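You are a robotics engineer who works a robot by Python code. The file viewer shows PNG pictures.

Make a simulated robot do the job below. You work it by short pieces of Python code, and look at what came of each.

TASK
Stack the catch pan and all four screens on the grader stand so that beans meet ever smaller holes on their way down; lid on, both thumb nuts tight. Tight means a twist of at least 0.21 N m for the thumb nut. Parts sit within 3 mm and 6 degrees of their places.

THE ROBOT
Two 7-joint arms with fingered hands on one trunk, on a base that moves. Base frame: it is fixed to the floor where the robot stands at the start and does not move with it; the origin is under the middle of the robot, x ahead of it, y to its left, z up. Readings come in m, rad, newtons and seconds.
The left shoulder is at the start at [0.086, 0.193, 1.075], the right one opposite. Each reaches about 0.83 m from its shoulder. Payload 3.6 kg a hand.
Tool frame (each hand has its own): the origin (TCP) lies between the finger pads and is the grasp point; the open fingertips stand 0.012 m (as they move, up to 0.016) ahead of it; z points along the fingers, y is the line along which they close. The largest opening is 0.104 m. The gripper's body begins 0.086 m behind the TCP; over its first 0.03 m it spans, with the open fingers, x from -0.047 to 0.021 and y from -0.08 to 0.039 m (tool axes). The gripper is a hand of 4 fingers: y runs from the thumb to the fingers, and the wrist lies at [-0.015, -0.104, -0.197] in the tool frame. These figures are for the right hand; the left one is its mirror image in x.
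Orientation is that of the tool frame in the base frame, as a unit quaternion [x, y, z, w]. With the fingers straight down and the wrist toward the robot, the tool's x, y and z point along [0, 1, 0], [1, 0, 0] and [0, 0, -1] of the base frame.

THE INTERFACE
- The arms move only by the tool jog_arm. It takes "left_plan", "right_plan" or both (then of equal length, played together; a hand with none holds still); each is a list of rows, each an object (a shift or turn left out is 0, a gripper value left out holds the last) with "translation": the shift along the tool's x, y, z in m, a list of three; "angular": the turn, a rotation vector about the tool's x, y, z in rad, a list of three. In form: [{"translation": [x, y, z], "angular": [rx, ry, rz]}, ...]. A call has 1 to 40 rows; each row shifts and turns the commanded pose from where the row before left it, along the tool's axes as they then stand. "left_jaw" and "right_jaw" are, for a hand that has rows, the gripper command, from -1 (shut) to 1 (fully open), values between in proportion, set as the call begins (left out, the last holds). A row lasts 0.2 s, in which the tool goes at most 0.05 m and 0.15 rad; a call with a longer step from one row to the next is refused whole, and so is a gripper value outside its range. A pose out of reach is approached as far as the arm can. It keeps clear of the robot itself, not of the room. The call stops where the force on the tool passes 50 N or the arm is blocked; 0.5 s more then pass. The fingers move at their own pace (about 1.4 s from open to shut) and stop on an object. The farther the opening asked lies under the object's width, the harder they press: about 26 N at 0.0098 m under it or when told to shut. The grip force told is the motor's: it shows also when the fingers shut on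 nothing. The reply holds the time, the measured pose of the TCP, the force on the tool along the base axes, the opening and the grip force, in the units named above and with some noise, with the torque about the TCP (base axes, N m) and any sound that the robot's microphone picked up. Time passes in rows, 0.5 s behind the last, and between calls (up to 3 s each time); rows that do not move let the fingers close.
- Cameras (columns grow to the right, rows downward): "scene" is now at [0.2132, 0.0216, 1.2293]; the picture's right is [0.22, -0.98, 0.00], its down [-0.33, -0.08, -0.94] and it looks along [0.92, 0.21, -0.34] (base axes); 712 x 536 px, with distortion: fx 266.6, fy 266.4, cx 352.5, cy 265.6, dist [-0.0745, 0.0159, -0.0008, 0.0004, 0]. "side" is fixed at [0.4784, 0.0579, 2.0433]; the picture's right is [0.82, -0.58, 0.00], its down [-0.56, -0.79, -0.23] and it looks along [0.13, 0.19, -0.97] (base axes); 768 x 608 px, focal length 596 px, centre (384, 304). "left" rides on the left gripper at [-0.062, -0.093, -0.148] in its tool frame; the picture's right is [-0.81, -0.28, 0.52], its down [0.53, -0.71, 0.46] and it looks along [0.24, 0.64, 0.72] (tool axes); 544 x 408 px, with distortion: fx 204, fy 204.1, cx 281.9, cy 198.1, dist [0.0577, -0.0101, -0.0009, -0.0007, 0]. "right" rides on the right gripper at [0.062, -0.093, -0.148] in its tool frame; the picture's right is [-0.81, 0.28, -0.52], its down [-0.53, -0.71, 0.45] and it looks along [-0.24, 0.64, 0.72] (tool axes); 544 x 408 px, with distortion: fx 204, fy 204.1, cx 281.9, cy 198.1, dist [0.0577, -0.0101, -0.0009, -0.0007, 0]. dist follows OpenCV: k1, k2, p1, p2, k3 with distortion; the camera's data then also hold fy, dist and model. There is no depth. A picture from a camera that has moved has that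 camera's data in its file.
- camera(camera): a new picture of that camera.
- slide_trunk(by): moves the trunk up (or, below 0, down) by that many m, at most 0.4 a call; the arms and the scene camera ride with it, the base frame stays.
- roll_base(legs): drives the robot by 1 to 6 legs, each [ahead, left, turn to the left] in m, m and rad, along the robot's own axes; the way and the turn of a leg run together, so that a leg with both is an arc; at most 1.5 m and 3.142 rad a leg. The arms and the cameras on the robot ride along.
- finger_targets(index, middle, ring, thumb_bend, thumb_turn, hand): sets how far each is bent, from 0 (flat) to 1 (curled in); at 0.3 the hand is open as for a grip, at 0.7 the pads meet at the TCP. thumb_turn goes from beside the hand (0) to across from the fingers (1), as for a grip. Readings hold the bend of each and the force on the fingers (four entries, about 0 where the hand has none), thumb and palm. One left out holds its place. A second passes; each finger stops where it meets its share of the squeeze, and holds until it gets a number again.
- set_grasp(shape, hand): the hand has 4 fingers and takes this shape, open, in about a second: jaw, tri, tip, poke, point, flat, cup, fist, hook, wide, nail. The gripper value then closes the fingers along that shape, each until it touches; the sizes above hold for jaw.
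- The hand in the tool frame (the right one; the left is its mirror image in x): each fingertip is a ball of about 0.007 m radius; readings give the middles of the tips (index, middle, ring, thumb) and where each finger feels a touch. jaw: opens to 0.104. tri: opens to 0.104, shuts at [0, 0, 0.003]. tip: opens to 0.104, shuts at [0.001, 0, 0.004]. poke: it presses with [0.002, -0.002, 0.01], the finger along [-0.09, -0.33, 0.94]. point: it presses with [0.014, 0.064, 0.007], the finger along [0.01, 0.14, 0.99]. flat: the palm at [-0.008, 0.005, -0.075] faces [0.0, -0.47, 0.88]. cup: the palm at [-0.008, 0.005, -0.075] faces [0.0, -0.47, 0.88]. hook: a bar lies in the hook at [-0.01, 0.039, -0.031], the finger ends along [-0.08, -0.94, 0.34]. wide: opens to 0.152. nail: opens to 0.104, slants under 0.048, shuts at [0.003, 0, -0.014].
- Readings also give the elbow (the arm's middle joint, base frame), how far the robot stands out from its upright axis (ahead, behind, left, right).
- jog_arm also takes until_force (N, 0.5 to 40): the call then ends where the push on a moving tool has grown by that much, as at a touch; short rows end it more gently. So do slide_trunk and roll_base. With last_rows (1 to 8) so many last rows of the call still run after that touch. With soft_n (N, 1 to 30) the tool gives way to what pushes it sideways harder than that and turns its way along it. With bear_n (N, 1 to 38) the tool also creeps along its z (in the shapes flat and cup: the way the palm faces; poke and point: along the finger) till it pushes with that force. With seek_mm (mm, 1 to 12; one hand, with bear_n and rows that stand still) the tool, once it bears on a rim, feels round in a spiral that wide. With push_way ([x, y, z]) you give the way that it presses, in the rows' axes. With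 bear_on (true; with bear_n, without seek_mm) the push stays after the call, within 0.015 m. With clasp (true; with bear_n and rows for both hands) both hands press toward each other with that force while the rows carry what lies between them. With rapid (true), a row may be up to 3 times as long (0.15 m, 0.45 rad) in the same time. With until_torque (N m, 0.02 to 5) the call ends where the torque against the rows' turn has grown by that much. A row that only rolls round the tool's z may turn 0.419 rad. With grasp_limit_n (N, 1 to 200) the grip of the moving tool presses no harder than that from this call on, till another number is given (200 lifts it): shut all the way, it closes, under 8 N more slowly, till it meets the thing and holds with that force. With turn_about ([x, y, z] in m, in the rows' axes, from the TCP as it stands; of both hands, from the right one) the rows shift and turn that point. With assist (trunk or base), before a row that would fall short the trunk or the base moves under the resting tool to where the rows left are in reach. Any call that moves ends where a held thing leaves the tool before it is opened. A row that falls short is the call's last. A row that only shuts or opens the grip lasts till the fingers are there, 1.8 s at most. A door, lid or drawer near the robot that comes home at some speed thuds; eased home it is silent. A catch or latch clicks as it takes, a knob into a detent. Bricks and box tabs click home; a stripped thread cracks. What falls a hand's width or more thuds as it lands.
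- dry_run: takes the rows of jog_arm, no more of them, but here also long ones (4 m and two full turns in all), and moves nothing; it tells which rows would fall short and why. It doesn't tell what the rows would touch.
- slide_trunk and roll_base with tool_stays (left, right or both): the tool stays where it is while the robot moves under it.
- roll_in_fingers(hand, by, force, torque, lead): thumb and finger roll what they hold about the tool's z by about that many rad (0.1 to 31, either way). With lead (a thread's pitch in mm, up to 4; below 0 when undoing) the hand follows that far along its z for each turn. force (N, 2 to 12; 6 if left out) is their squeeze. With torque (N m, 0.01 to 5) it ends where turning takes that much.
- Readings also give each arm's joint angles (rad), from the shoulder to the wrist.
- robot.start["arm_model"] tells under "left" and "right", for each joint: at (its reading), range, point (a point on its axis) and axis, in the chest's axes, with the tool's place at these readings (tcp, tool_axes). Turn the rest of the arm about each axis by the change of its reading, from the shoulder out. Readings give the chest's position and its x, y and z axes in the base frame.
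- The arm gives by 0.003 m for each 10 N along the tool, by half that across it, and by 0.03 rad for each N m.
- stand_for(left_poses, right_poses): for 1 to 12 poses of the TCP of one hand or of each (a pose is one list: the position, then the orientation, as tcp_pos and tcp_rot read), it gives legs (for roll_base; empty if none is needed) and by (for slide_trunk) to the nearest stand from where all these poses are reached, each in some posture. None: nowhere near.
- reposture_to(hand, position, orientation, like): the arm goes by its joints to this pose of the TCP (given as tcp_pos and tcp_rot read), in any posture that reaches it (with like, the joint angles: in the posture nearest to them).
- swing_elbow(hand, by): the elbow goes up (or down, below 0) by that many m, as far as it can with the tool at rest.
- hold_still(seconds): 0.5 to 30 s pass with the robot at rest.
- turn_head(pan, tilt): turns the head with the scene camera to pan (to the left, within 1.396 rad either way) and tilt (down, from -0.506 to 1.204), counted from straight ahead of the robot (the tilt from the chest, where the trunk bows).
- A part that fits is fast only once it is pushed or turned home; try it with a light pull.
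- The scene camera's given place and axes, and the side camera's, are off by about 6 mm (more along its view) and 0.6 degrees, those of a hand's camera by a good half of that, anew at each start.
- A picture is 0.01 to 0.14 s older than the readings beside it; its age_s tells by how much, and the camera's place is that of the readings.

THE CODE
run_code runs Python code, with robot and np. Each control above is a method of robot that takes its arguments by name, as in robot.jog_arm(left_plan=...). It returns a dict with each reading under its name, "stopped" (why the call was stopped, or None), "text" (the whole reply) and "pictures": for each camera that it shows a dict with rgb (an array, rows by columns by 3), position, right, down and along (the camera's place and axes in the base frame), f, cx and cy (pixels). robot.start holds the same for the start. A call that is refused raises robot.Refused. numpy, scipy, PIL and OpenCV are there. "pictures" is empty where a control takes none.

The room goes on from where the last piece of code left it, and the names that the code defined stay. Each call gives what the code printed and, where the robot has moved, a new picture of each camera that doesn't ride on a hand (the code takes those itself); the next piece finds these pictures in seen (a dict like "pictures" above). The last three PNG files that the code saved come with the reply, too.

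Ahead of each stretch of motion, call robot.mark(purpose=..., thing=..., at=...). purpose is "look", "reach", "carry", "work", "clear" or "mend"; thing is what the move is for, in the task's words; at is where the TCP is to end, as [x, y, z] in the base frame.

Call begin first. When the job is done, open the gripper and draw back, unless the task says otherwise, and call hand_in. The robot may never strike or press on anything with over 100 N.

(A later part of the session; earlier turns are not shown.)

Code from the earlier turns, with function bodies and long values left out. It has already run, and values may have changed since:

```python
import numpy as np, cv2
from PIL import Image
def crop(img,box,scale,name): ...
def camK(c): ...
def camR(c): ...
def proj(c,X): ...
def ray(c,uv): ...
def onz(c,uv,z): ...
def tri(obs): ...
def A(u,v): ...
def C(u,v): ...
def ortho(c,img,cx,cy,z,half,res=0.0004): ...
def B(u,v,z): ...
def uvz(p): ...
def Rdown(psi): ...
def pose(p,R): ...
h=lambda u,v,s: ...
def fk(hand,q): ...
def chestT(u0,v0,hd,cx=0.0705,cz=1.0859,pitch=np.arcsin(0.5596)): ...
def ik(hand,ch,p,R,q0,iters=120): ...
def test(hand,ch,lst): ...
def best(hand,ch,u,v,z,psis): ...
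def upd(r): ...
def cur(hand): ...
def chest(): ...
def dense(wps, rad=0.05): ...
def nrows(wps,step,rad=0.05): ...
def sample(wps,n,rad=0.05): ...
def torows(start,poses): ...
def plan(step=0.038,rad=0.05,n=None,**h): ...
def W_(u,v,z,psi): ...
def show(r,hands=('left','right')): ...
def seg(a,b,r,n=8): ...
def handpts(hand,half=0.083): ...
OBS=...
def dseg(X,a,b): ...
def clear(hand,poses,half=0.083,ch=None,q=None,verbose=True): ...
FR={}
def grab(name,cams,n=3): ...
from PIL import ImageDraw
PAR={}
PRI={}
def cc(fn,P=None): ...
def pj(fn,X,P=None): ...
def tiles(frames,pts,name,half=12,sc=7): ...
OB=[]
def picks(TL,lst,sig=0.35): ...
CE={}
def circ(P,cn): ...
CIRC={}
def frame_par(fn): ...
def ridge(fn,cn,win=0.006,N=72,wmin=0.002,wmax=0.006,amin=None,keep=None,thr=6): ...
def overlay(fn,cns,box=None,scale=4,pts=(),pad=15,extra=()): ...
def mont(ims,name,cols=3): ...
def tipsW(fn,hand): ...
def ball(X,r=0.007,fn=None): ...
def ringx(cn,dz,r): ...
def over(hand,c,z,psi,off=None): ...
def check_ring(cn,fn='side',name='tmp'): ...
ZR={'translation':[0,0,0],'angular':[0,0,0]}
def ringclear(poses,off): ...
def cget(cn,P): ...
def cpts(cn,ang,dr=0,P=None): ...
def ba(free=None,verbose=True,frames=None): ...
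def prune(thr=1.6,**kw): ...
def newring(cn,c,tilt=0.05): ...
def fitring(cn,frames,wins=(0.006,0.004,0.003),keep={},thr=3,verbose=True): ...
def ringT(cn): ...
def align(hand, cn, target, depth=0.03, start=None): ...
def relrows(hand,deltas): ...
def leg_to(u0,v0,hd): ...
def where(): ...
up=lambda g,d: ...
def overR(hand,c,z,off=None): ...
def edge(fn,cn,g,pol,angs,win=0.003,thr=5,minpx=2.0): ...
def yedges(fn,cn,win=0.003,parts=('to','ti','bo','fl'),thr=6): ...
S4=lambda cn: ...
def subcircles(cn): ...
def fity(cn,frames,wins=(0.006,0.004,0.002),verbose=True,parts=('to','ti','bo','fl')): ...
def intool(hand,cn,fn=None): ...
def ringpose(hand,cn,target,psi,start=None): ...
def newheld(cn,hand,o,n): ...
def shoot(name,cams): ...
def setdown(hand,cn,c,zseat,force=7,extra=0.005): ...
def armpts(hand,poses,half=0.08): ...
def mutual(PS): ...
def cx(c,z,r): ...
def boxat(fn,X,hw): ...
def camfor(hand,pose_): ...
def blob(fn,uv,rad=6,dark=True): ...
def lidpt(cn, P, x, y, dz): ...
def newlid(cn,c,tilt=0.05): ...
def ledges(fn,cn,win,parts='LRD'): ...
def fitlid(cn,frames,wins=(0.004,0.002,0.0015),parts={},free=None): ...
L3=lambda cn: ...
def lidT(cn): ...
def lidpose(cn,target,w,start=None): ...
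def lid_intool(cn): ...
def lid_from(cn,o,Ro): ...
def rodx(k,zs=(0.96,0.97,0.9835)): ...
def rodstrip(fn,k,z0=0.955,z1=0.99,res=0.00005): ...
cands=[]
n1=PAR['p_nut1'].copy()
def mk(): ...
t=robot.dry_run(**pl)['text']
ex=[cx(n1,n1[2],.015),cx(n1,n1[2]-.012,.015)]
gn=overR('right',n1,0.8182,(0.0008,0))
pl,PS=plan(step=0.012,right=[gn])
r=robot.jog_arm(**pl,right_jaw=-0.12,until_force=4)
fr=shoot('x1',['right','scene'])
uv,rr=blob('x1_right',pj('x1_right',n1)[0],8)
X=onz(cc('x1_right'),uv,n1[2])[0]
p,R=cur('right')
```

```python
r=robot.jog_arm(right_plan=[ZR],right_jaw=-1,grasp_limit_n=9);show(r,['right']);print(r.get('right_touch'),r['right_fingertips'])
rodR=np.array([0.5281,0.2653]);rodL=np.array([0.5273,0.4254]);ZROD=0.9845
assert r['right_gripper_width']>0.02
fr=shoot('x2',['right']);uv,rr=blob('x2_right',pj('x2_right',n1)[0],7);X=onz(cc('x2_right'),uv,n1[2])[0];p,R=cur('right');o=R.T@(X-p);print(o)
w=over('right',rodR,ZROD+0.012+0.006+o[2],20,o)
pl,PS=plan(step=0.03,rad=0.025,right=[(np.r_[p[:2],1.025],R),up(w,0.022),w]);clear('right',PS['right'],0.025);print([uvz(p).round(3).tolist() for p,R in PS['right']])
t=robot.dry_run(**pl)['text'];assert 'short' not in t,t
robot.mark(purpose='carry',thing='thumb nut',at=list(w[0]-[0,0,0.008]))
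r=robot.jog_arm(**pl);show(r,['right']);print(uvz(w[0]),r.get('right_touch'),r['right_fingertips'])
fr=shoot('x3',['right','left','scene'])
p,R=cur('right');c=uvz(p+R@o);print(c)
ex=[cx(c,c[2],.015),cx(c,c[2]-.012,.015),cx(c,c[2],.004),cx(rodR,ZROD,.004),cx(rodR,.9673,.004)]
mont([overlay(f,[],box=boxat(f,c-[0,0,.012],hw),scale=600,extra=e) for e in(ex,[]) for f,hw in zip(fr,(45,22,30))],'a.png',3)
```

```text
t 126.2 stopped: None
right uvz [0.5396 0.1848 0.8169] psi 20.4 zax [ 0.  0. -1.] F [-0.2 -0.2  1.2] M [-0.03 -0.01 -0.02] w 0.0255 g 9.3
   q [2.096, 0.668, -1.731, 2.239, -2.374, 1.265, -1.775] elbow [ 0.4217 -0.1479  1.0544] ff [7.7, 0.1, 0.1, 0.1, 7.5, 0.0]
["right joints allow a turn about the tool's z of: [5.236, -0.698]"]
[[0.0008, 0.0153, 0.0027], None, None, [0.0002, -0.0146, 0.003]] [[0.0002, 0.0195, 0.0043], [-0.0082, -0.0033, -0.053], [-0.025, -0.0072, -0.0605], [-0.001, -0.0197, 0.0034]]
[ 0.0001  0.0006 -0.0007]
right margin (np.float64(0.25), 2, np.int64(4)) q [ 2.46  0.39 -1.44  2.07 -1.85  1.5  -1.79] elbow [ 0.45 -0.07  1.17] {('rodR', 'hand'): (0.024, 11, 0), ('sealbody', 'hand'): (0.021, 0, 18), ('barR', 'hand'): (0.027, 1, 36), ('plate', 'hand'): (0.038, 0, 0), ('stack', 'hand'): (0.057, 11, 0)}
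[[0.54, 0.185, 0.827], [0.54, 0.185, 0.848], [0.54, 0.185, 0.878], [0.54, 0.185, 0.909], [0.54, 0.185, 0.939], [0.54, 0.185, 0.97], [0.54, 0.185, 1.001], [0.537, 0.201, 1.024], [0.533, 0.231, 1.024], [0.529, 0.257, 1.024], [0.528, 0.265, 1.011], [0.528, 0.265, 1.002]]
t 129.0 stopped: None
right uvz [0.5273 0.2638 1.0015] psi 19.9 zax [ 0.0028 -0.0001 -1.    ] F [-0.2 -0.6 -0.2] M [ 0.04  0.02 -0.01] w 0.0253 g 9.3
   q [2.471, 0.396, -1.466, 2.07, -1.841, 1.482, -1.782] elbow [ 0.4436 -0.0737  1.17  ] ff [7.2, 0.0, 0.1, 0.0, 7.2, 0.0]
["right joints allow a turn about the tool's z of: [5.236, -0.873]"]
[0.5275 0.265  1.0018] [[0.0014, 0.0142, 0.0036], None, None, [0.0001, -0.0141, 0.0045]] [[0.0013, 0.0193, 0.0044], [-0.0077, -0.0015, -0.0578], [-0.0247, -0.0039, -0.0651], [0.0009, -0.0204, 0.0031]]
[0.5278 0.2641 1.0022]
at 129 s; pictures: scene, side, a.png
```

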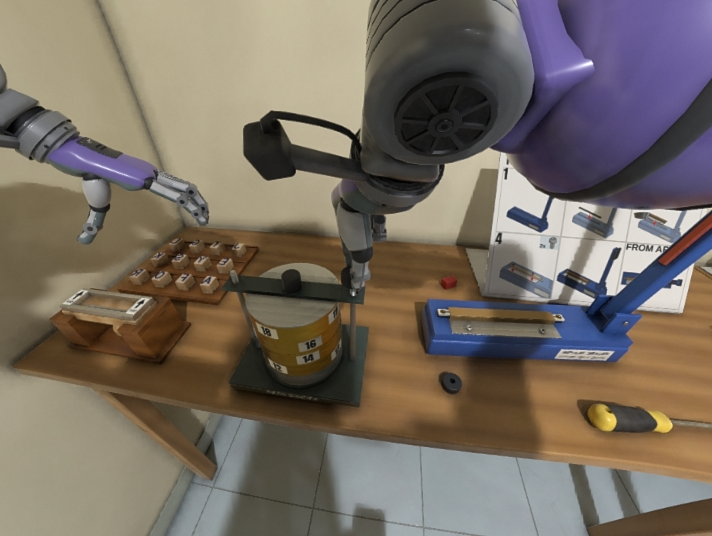

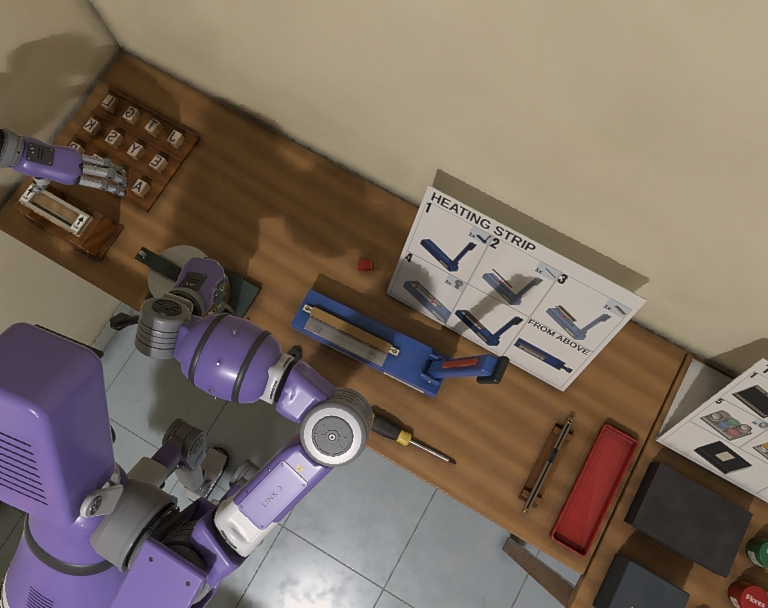

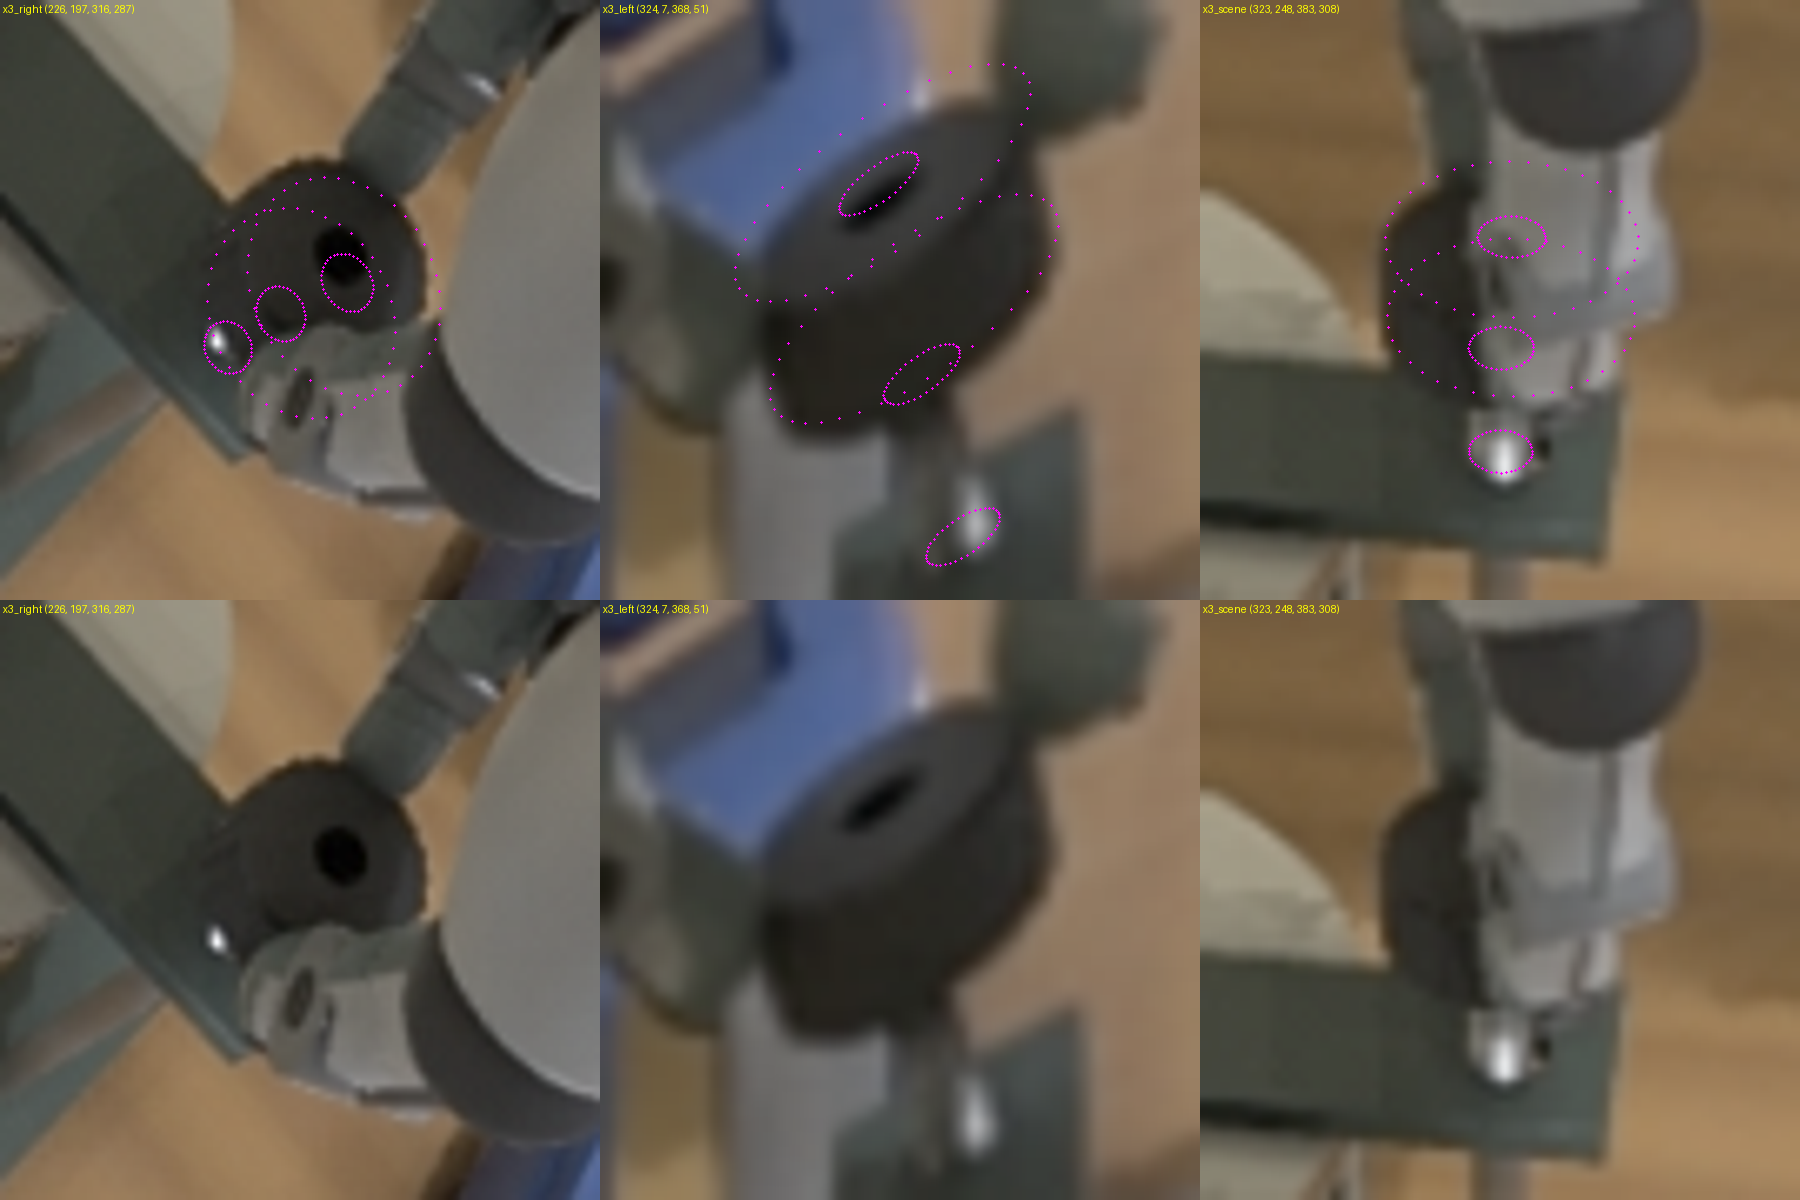

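```python
PAR['ndim']=np.array([0.0036,0.015,0.0008,0.0112]) # hole r, outer r, top chamfer, bottom
def newnut(cn,c,tilt=0.1,ps=0.01):
    PAR['c_'+cn]=np.array(c,float);PRI['c_'+cn]=(PAR['c_'+cn].copy(),np.array([ps,ps,ps,tilt,tilt]))
    def mk(ri,di):
        def f(P):
            u,v,z,a,b=P['c_'+cn];d=0 if di is None else P['ndim'][di];k=1/np.sqrt(1+a*a+b*b)
            return (u+a*d*k,v+b*d*k,z-d*k,P['ndim'][ri],a,b)
        return f
    CIRC[cn+':h']=mk(0,None);CIRC[cn+':t']=mk(1,2);CIRC[cn+':b']=mk(1,3)
N3=lambda cn:[cn+':'+k for k in'htb']
def nedges(fn,cn,win,parts='htb'):
    g=np.sqrt(FR[fn]['rgb'].astype(float).mean(2))*16;n=[];A_=np.arange(48)*2*np.pi/48
    u,v,z,a,b=PAR['c_'+cn];cp=uvz(cc(fn)['position']);d=cp-[u,v,z];d/=np.linalg.norm(d);face=np.c_[np.cos(A_),np.sin(A_),a*np.cos(A_)+b*np.sin(A_)]@d
    for k in parts:
        if k=='h': n.append(edge(fn,cn+':h',g,1,A_[::2],min(win,0.002),3,1.2))
        if k=='t': n.append(edge(fn,cn+':t',g,1,A_[face<0.0],win,4,1.3))
        if k=='b': n.append(edge(fn,cn+':b',g,1,A_[face>0.0],win,4,1.3))
    return n
def fitnut(cn,frames,wins=(0.003,0.002,0.0012),parts={},free=None):
    free=free or ['c_'+cn]
    for w in wins:
        for fn in frames: nedges(fn,cn,w,parts.get(fn,'htb'))
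        ba(free=free,frames=frames,verbose=False)
    prune(1.8,free=free,frames=frames);P_=ba(free=free,frames=frames,verbose=False)
    print(cn,PAR['c_'+cn],'bottom',np.array(CIRC[cn+':b'](PAR)[:3]),{k[1]+k[2][len(cn):]:(round(float(np.sqrt(np.mean(v**2))),1),len(v)) for k,v in P_.items() if k[0]=='c' and k[2].startswith(cn+':')})
newnut('n2t',[*PAR['p_nut2'],0,0],0.0005)
frs=['x0_right','s6_left','s0_right','x0_scene','v0_scene']
fitnut('n2t',frs,free=['c_n2t','ndim']);print(PAR['ndim'])
uvr=blob('x3_right',(277,235),6)[0];uvl=np.array([324+278/13.64-0.5,7+200/13.64-0.5]);X,e=tri([(cc('x3_right'),uvr),(cc('x3_left'),uvl)]);print(uvz(X),e)
newnut('n1a',[*uvz(X),0,0],0.2);fitnut('n1a',fr,parts={'x3_scene':'tb'})
mont([overlay(f,N3('n2t'),scale=450,pad=5) for f in frs[:3]]+[overlay(f,N3('n1a'),scale=450,pad=5) for f in fr],'a.png',3)
```

```text
n2t [ 0.514   0.1092  0.8176  0.     -0.    ] bottom [0.514  0.1092 0.8042] {'x0_right:h': (0.5, 24), 'x0_right:t': (0.6, 20), 'x0_right:b': (0.5, 22), 's6_left:h': (0.5, 24), 's6_left:t': (0.5, 15), 's6_left:b': (0.8, 20), 's0_right:h': (0.4, 24), 's0_right:t': (0.5, 19), 's0_right:b': (0.5, 24), 'x0_scene:h': (0.6, 24), 'x0_scene:t': (0.3, 18), 'x0_scene:b': (0.8, 24), 'v0_scene:h': (0.4, 24), 'v0_scene:t': (0.6, 14), 'v0_scene:b': (0.6, 24)}
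[0.0037 0.0145 0.0008 0.0134]
[0.5284 0.2675 1.0028] [array([-0.8,  0.6]), array([-0.6, -0.2])]
n1a [0.5298 0.2672 1.0022 0.001  0.0033] bottom [0.5298 0.2673 0.9888] {'x3_right:h': (0.5, 24), 'x3_right:t': (0.4, 21), 'x3_right:b': (1.0, 9), 'x3_left:h': (1.0, 19), 'x3_left:t': (0.8, 17), 'x3_left:b': (0.9, 12), 'x3_scene:b': (1.0, 10)}
at 129 s; pictures: a.png
```

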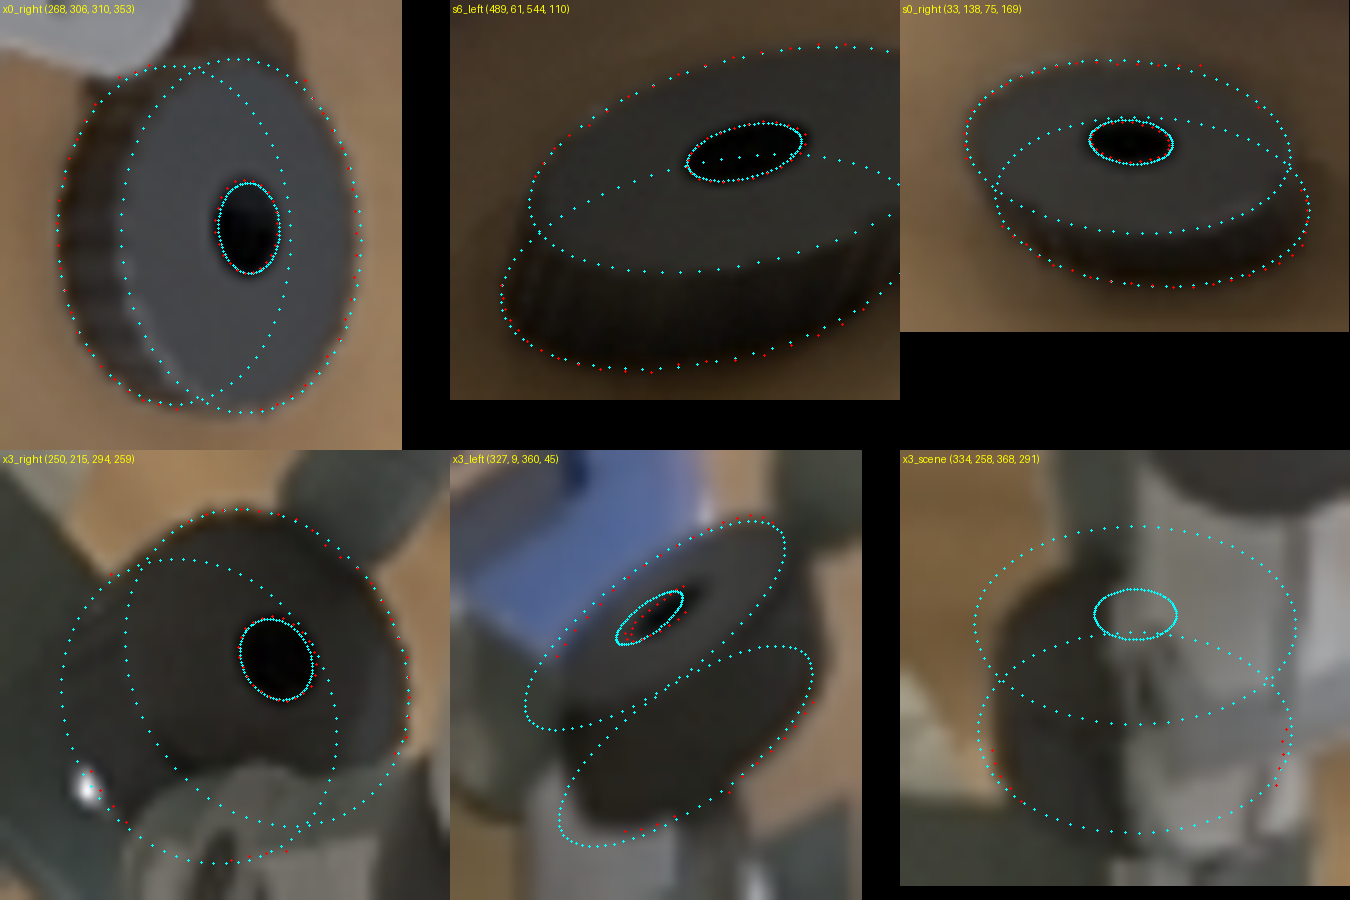

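```python
def camtool(fn,hand='right'):
    p,R=FR[fn]['tcp'][hand];c=FR[fn];return R.T@(c['position']-p),R.T@c['along'],R.T@c['right']
for fn in('x0_right','x1_right','x2_right','x3_right','w4_right','w0_right'): print(fn,*camtool(fn))
for i in range(4):
    q=robot.camera(camera='right');c=q['pictures']['right'];print(uvz(c['position']),uvz(c['along']),c['age_s'])
print(q['text'],q['taken'])
for fn in('x1_right','x2_right','x3_right'): print(fn,blob(fn,(277,236),6))
```

```text
x0_right [ 0.063  -0.0918 -0.1469] [-0.2443  0.6453  0.7238] [-0.8098  0.2748 -0.5184]
x1_right [ 0.0615 -0.0919 -0.1479] [-0.244   0.6449  0.7243] [-0.8106  0.2743 -0.5173]
x2_right [ 0.0615 -0.092  -0.1479] [-0.2438  0.6454  0.7239] [-0.8105  0.2743 -0.5175]
x3_right [ 0.063  -0.0888 -0.1494] [-0.2412  0.6437  0.7263] [-0.81    0.2787 -0.5159]
w4_right [ 0.063  -0.0923 -0.1487] [-0.2421  0.6447  0.725 ] [-0.81    0.277  -0.5168]
w0_right [ 0.0638 -0.0913 -0.1472] [-0.2452  0.6432  0.7254] [-0.8127  0.2716 -0.5155]
[0.4219 0.2928 1.1506] [ 0.6894 -0.0077 -0.7243] 0.027
[0.4219 0.2928 1.1506] [ 0.6894 -0.0077 -0.7243] 0.027
[0.4219 0.2928 1.1506] [ 0.6894 -0.0077 -0.7243] 0.027
[0.4219 0.2928 1.1506] [ 0.6894 -0.0077 -0.7243] 0.027
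taken 
x1_right (array([276.1754, 236.2832]), np.float64(4.212557377440178))
x2_right (array([277.4566, 234.8036]), np.float64(4.222591516801178))
x3_right (array([276.643 , 234.9023]), np.float64(4.2162927858082115))
at 129 s; pictures: none, as the robot has not moved
```

```python
r=robot.hold_still(seconds=0.5);show(r);print(r['right_fingertips'],r.get('right_touch'))
fr=shoot('x4',['right','left','scene']);print(*camtool('x4_right'));print(*camtool('x4_left','left'));print(*camtool('x3_left','left'))
for a_,b_ in(('x3_right','x4_right'),('x3_left','x4_left'),('x3_scene','x4_scene')):
    g0=cv2.cvtColor(FR[a_]['rgb'],cv2.COLOR_RGB2GRAY).astype(np.float32);g1=cv2.cvtColor(FR[b_]['rgb'],cv2.COLOR_RGB2GRAY).astype(np.float32)
    box={'right':(60,130,240,400),'left':(330,60,440,200),'scene':(220,250,340,400)}[a_[3:]];s_=np.s_[box[1]:box[3],box[0]:box[2]]
    print(a_,'image shift',cv2.phaseCorrelate(g0[s_],g1[s_],cv2.createHanningWindow(g0[s_].shape[::-1],cv2.CV_32F))[0],'data shift',uvz(FR[b_]['position']-FR[a_]['position']),uvz(FR[b_]['along']-FR[a_]['along']))
ex=[cx(rodL,ZROD,.004),cx(rodL,.9673,.004),cx(rodR,.9673,.004),cx(rodR,.93,.004),cx(rodR,.9,.004)]
mont([overlay(f,L3('lid6')[2:],box=(60,90,330,360),scale=800,extra=ex) for f in('x3_right','x4_right')],'a.png',2)
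```

```text
t 129.5 stopped: None
left uvz [0.5687 0.5794 1.0001] psi -59.6 zax [-0.0062  0.0037 -1.    ] F [ 0.4  0.7 -1. ] M [-0.01  0.02 -0.01] w 0.144 g 0.0
   q [-0.255, 1.822, 1.061, 1.536, 2.211, -1.346, -0.853] elbow [0.2518 0.7014 1.1368] ff [0.0, 0.0, 0.0, 0.0, 0.0, 0.0]
right uvz [0.5272 0.2637 1.0018] psi 19.9 zax [ 0.0028 -0.0001 -1.    ] F [ 0.   0.1 -0.7] M [0.04 0.01 0.02] w 0.0253 g 8.9
   q [2.471, 0.398, -1.466, 2.072, -1.841, 1.482, -1.784] elbow [ 0.4436 -0.0737  1.17  ] ff [7.1, 0.0, 0.1, 0.1, 7.2, 0.1]
[[0.0013, 0.0193, 0.0044], [-0.0077, -0.0015, -0.0578], [-0.0247, -0.0039, -0.0651], [0.0009, -0.0204, 0.0031]] [[0.0019, 0.0137, 0.0038], None, None, [0.0003, -0.0149, 0.0031]]
[ 0.0629 -0.0889 -0.1494] [-0.2404  0.6443  0.726 ] [-0.8102  0.2788 -0.5157]
[-0.0621 -0.091  -0.1471] [0.2447 0.644  0.7248] [-0.8093 -0.276   0.5185]
[-0.0621 -0.0913 -0.1469] [0.2453 0.6459 0.723 ] [-0.8088 -0.2749  0.5199]
x3_right image shift (-0.05044923194866158, -0.021568814935307046) data shift [-0.0001 -0.0003  0.0003] [0.0004 0.0009 0.0003]
x3_left image shift (0.0019023178738066804, -0.00393830923491123) data shift [-0.0001  0.0002 -0.0001] [ 0.0001 -0.0001  0.0001]
x3_scene image shift (0.07320947995787463, -0.02307623844127704) data shift [-0.0001  0.      0.0001] [0. 0. 0.]
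at 130 s; pictures: scene, side, a.png
```

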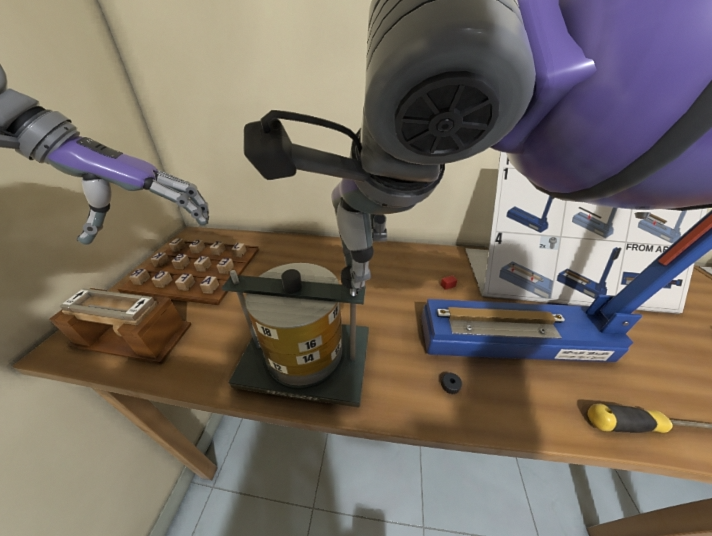

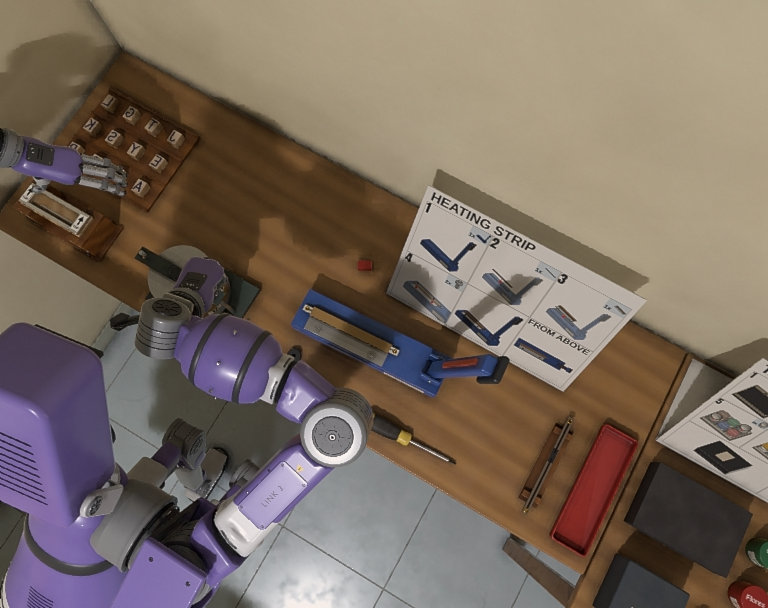

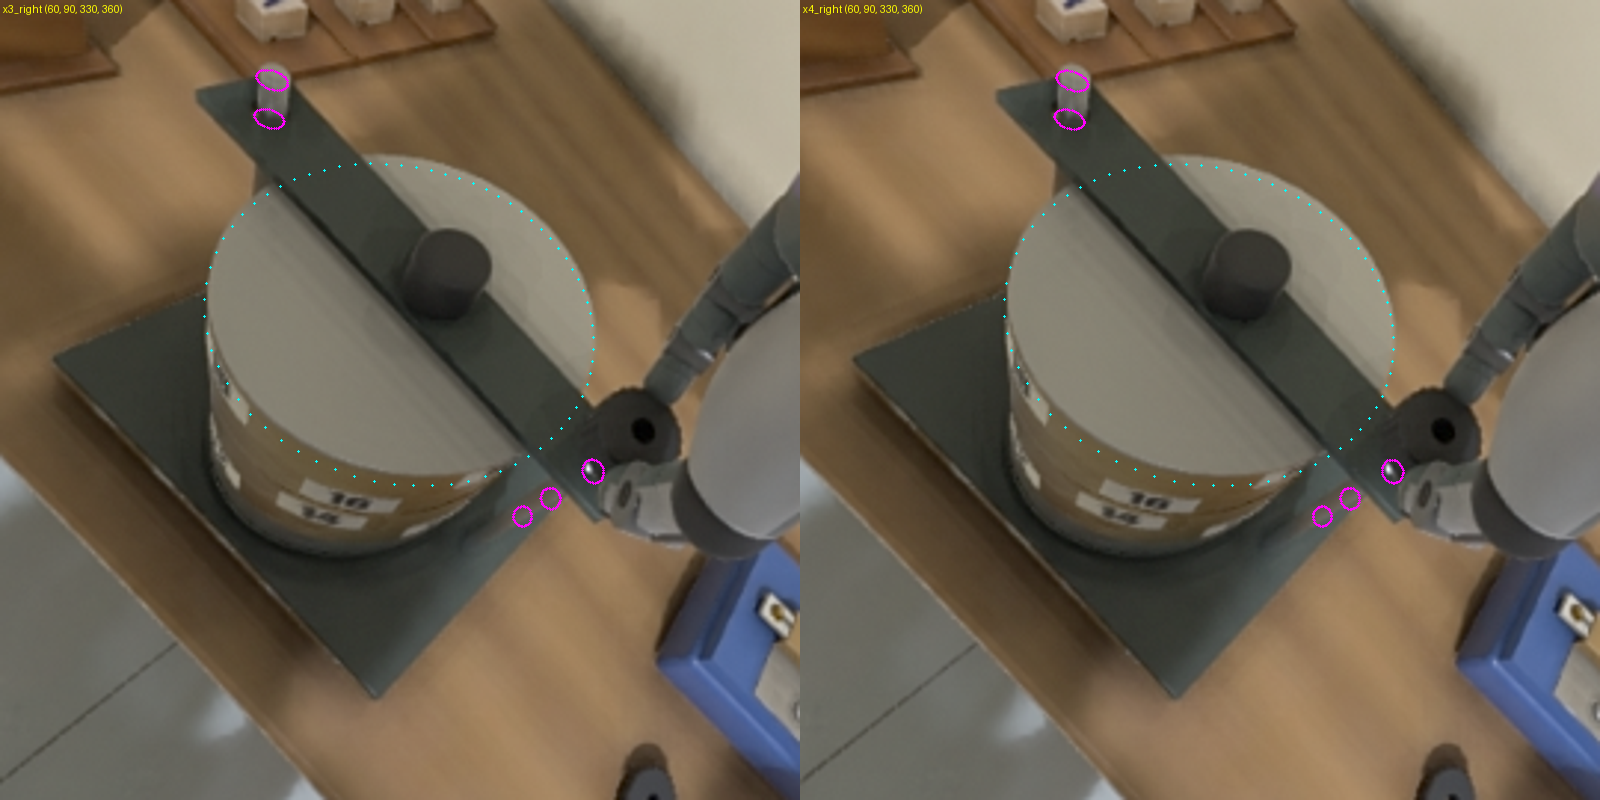

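```python
def anchor(fn,extra=(),wins=(0.005,0.003,0.0015),nut2=True):
    PRI['fr_'+fn]=(np.zeros(6),np.array([.0015]*3+[.002]*3));PAR.setdefault('fr_'+fn,np.zeros(6))
    for w in wins:
        img=FR[fn]['rgb'].astype(float);ledges(fn,'lid6',w,'D')
        A_=np.arange(90)*2*np.pi/90;A_=A_[np.abs(np.cos(A_))>0.25];u,v,z=CIRC['lid6:D'](PAR)[:3];cp=uvz(cc(fn)['position']);face=((cp[:2]-[u,v])@np.c_[np.cos(A_),np.sin(A_)].T-0.06)/(cp[2]-z)
        CIRC['lid6:E']=lambda P:lidpt('lid6',P,0,0,-P['ldim'][3]-0.0019)+(P['ldim'][2],)+tuple(P['c_lid6'][3:5])
        edge(fn,'lid6:E',img@np.array([-0.6,0,1.2]),-1,A_[face>0.25],w,3)
        if nut2: nedges(fn,'n2t',w,'htb')
        ba(free=['fr_'+fn],frames=[fn],verbose=False)
    prune(2.0,free=['fr_'+fn],frames=[fn]);P_=ba(free=['fr_'+fn],frames=[fn],verbose=False)
    print(fn,PAR['fr_'+fn],{k[-1]:(round(float(np.sqrt(np.mean(v**2))),1),len(v)) for k,v in P_.items() if k[0]!='pri'})
for k in [k for k in CE if k[1].startswith('n1a')]: del CE[k]
anchor('x4_right');anchor('x4_left',wins=(0.003,0.0015),nut2=False);anchor('x4_scene',wins=(0.003,0.0015))
uvr=blob('x4_right',(277,235),6)[0];X,e=tri([(cc('x4_right'),uvr),(cc('x4_left'),uvl)]);print(uvz(X),e)
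newnut('n1a',[*uvz(X),0,0],0.2);fitnut('n1a',fr,wins=(0.002,0.0012),parts={'x4_scene':'tb'})
mont([overlay('x4_right',['lid6:D','lid6:E'],box=(60,90,330,360),scale=500,extra=ex)]+[overlay(f,N3('n1a'),scale=500,pad=12,extra=[cx(rodR,.9673,.004)]) for f in fr],'a.png',2)
p,R=cur('right');print(R.T@(B(*PAR['c_n1a'][:3])-p))
```

```text
x4_right [-0.0005  0.0036 -0.0005  0.      0.0003 -0.002 ] {'lid6:D': (0.3, 52), 'lid6:E': (0.3, 15), 'n2t:h': (0.8, 24), 'n2t:t': (0.6, 21), 'n2t:b': (0.4, 20)}
x4_left [-0.      0.0011 -0.0007 -0.0002 -0.0007  0.0006] {'lid6:D': (0.5, 42), 'lid6:E': (0.6, 26)}
x4_scene [ 0.0001  0.0007 -0.0007 -0.0013  0.0003 -0.0004] {'lid6:D': (0.5, 44), 'lid6:E': (0.6, 28), 'n2t:h': (0.4, 24), 'n2t:t': (0.5, 19), 'n2t:b': (0.5, 24)}
[0.5278 0.2647 1.0006] [array([ 0.1, -0.1]), array([0.1, 0. ])]
n1a [0.5277 0.2648 1.0009 0.0084 0.0043] bottom [0.5278 0.2649 0.9875] {'x4_right:h': (0.4, 24), 'x4_right:t': (0.7, 21), 'x4_right:b': (0.8, 12), 'x4_left:h': (0.4, 24), 'x4_left:t': (0.5, 19), 'x4_left:b': (0.6, 23), 'x4_scene:t': (0.6, 14), 'x4_scene:b': (0.3, 12)}
[0.0009 0.0008 0.0009]
at 130 s; pictures: a.png
```

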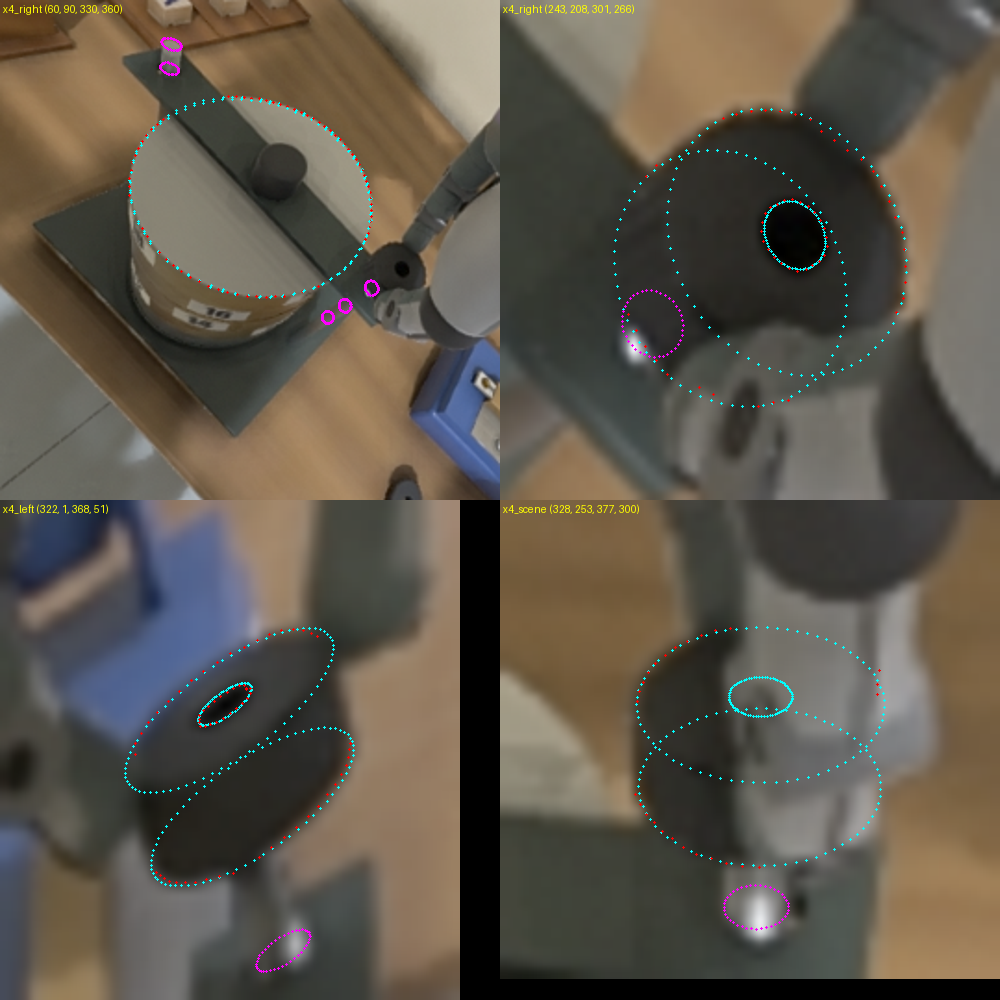

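```python
import inspect
fs=shoot('x5',['right','left','scene','side'])
print(fs)
```

```text
['x5_right', 'x5_left', 'x5_scene', 'x5_side']
at 130 s; pictures: none, as the robot has not moved
```

```python
print(cur('right'), uvz(cur('right')[0]))
print([k for k in PAR if k.startswith('c_')])
print(PAR['ndim'], rodR, rodL)
ims=[]
for fn,hw in (('x5_right',70),('x5_left',40),('x5_scene',40),('x5_side',40)):
    ims.append(overlay(fn,[],box=boxat(fn,np.array([0.5281,0.2653,0.99]),hw),scale=560,extra=[np.array([[rodR[0],rodR[1],z] for z in (0.967,0.9845)])]))
mont(ims,'a.png',2)
Image.fromarray(FR['x5_right']['rgb']).resize((1088,816)).save('b.png')
Image.fromarray(FR['x5_scene']['rgb']).resize((1068,804)).save('c.png')
```

```text
(array([0.3699, 0.459 , 1.0018]), array([[-0.7004,  0.7137,  0.0026],
       [ 0.7137,  0.7004,  0.0011],
       [-0.0011,  0.0026, -1.    ]])) [0.5272 0.2637 1.0018]
['c_12', 'c_14', 'c_16', 'c_18', 'c_pan', 'c_seat', 'c_pan2', 'c_span', 'c_h12', 'c_h14', 'c_s14', 'c_s18', 'c_s18b', 'c_lid0', 'c_lid1', 'c_lid2', 'c_lid3', 'c_lid4', 'c_lid5', 'c_lid6', 'c_n2t', 'c_n1a']
[0.0037 0.0145 0.0008 0.0134] [0.5281 0.2653] [0.5273 0.4254]
at 130 s; pictures: a.png, b.png, c.png
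```

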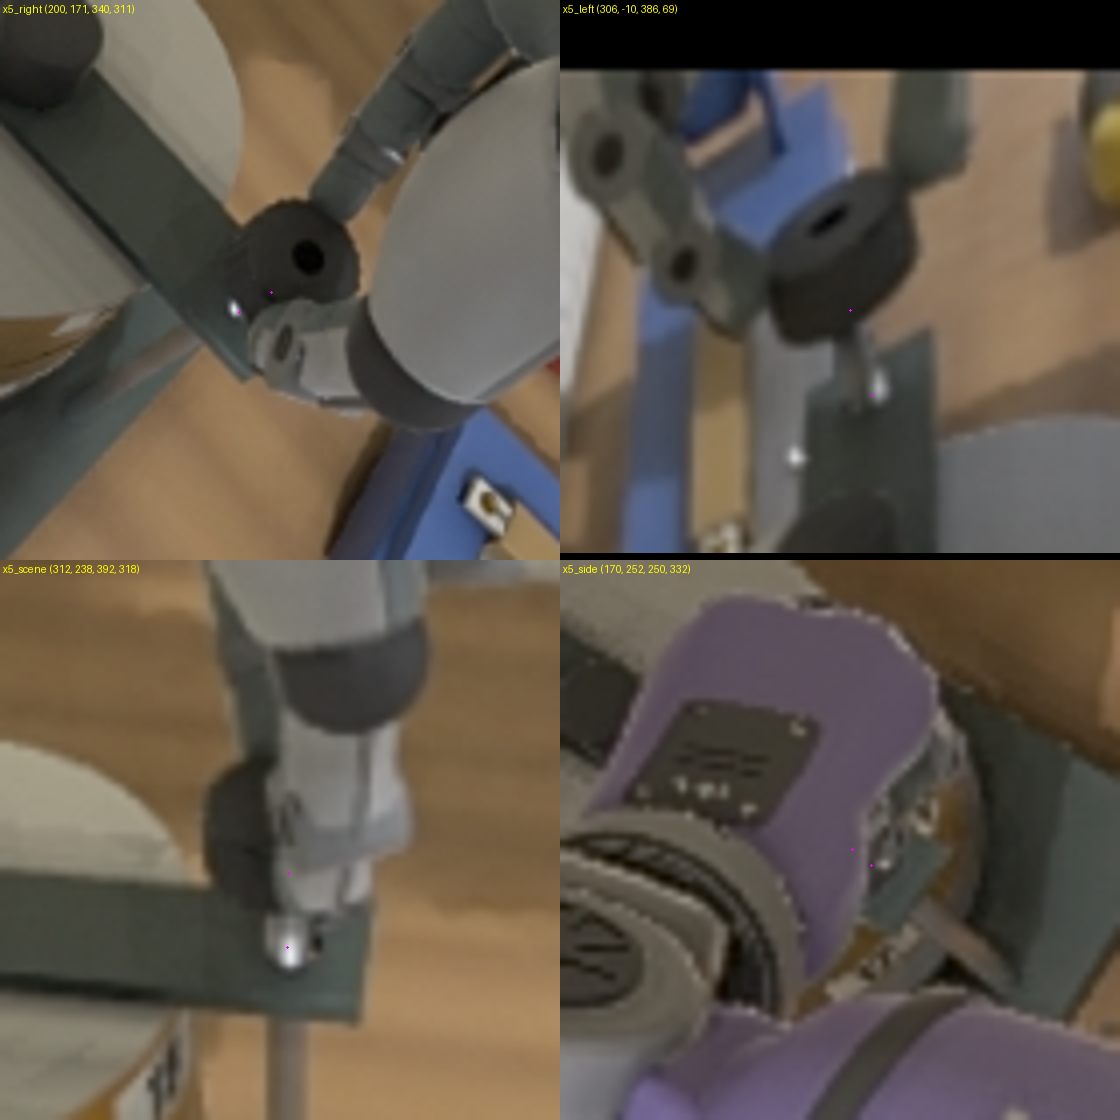

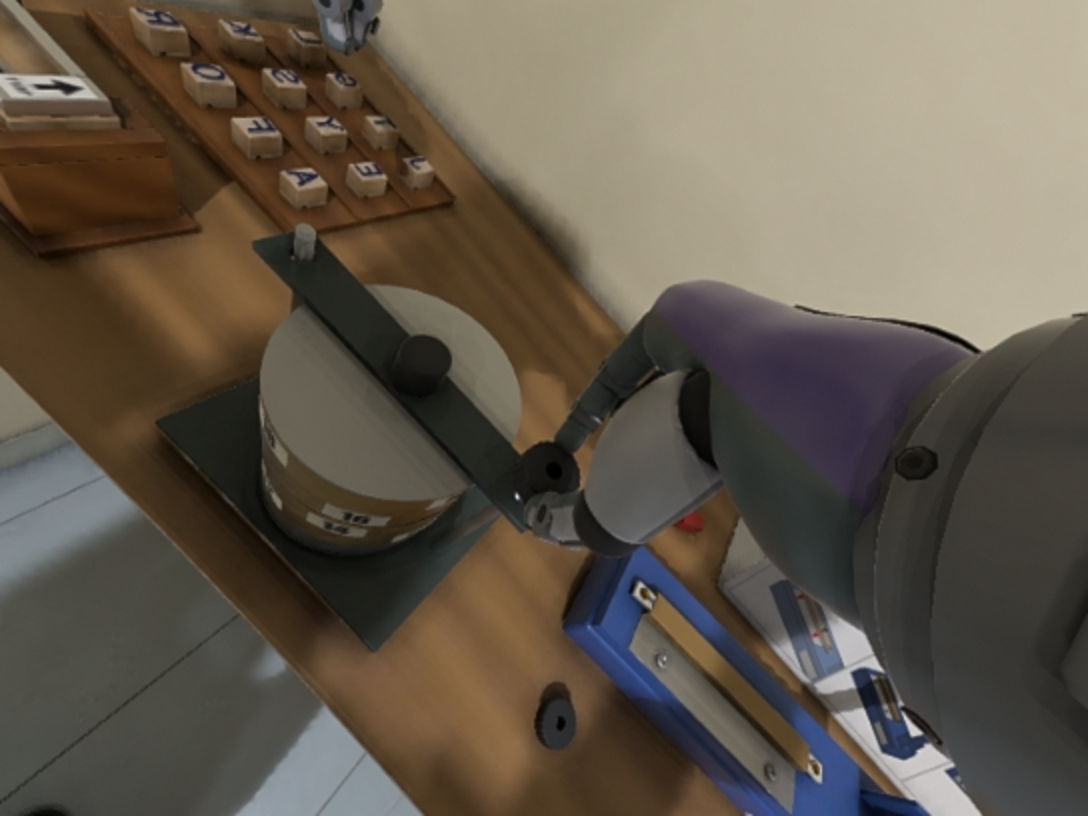

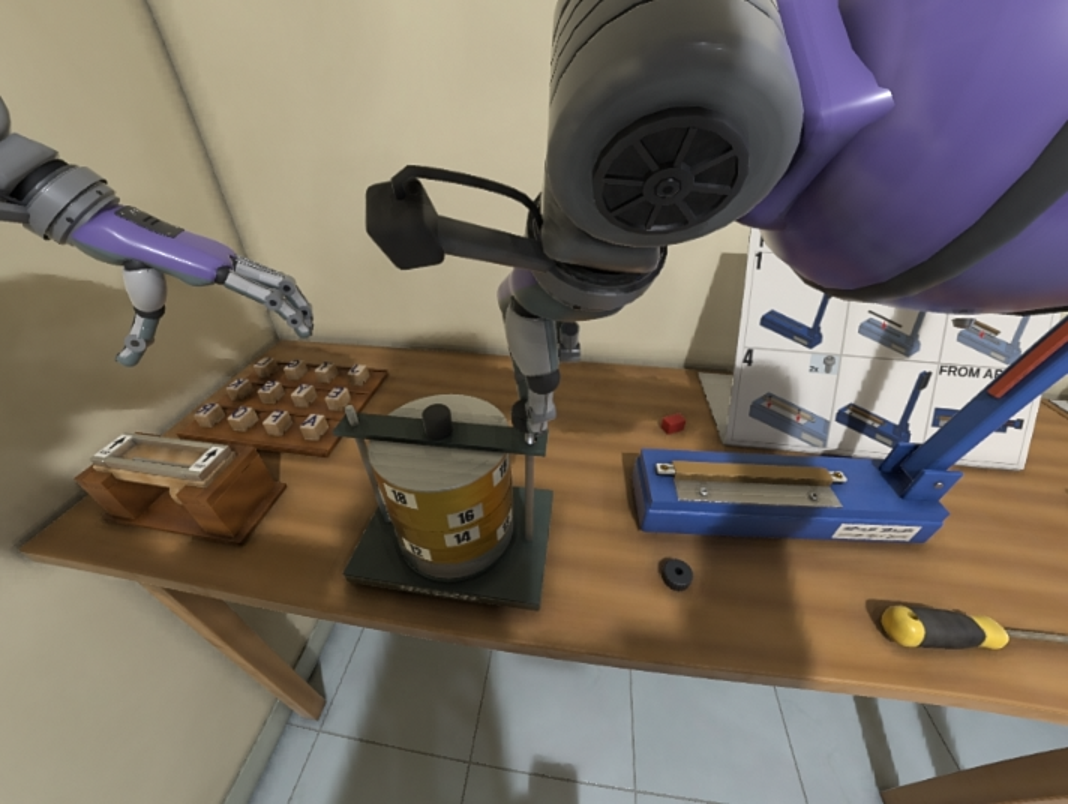

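```python
robot.mark(purpose='carry',thing='thumb nut',at=[float(x) for x in B(0.5276,0.2642,0.996)])
rows=relrows('right',[(0.0004,0.0005,-0.0012)]+[(0,0,-0.0012)]*7)
r=robot.jog_arm(right_plan=rows,until_force=3.0)
show(r,['right'])
fs=shoot('x6',['right','left','scene'])
ims=[]
for fn,hw in (('x6_right',70),('x6_left',40),('x6_scene',40)):
    ims.append(overlay(fn,[],box=boxat(fn,np.array([0.5281,0.2653,0.99]),hw),scale=560,extra=[np.array([[rodR[0],rodR[1],z] for z in (0.967,0.9845)])]))
mont(ims,'a.png',2)
```

```text
t 131.4 stopped: None
right uvz [0.5286 0.2653 0.9927] psi 20.0 zax [ 0.  0. -1.] F [ 0.5  0.8 -0.5] M [-0.04 -0.   -0.02] w 0.0253 g 8.7
   q [2.456, 0.396, -1.48, 2.08, -1.864, 1.475, -1.772] elbow [ 0.4458 -0.0742  1.1692] ff [7.2, 0.1, 0.1, 0.0, 7.0, 0.0]
["right joints allow a turn about the tool's z of: [5.236, -0.873]"]
at 131 s; pictures: scene, side, a.png
```

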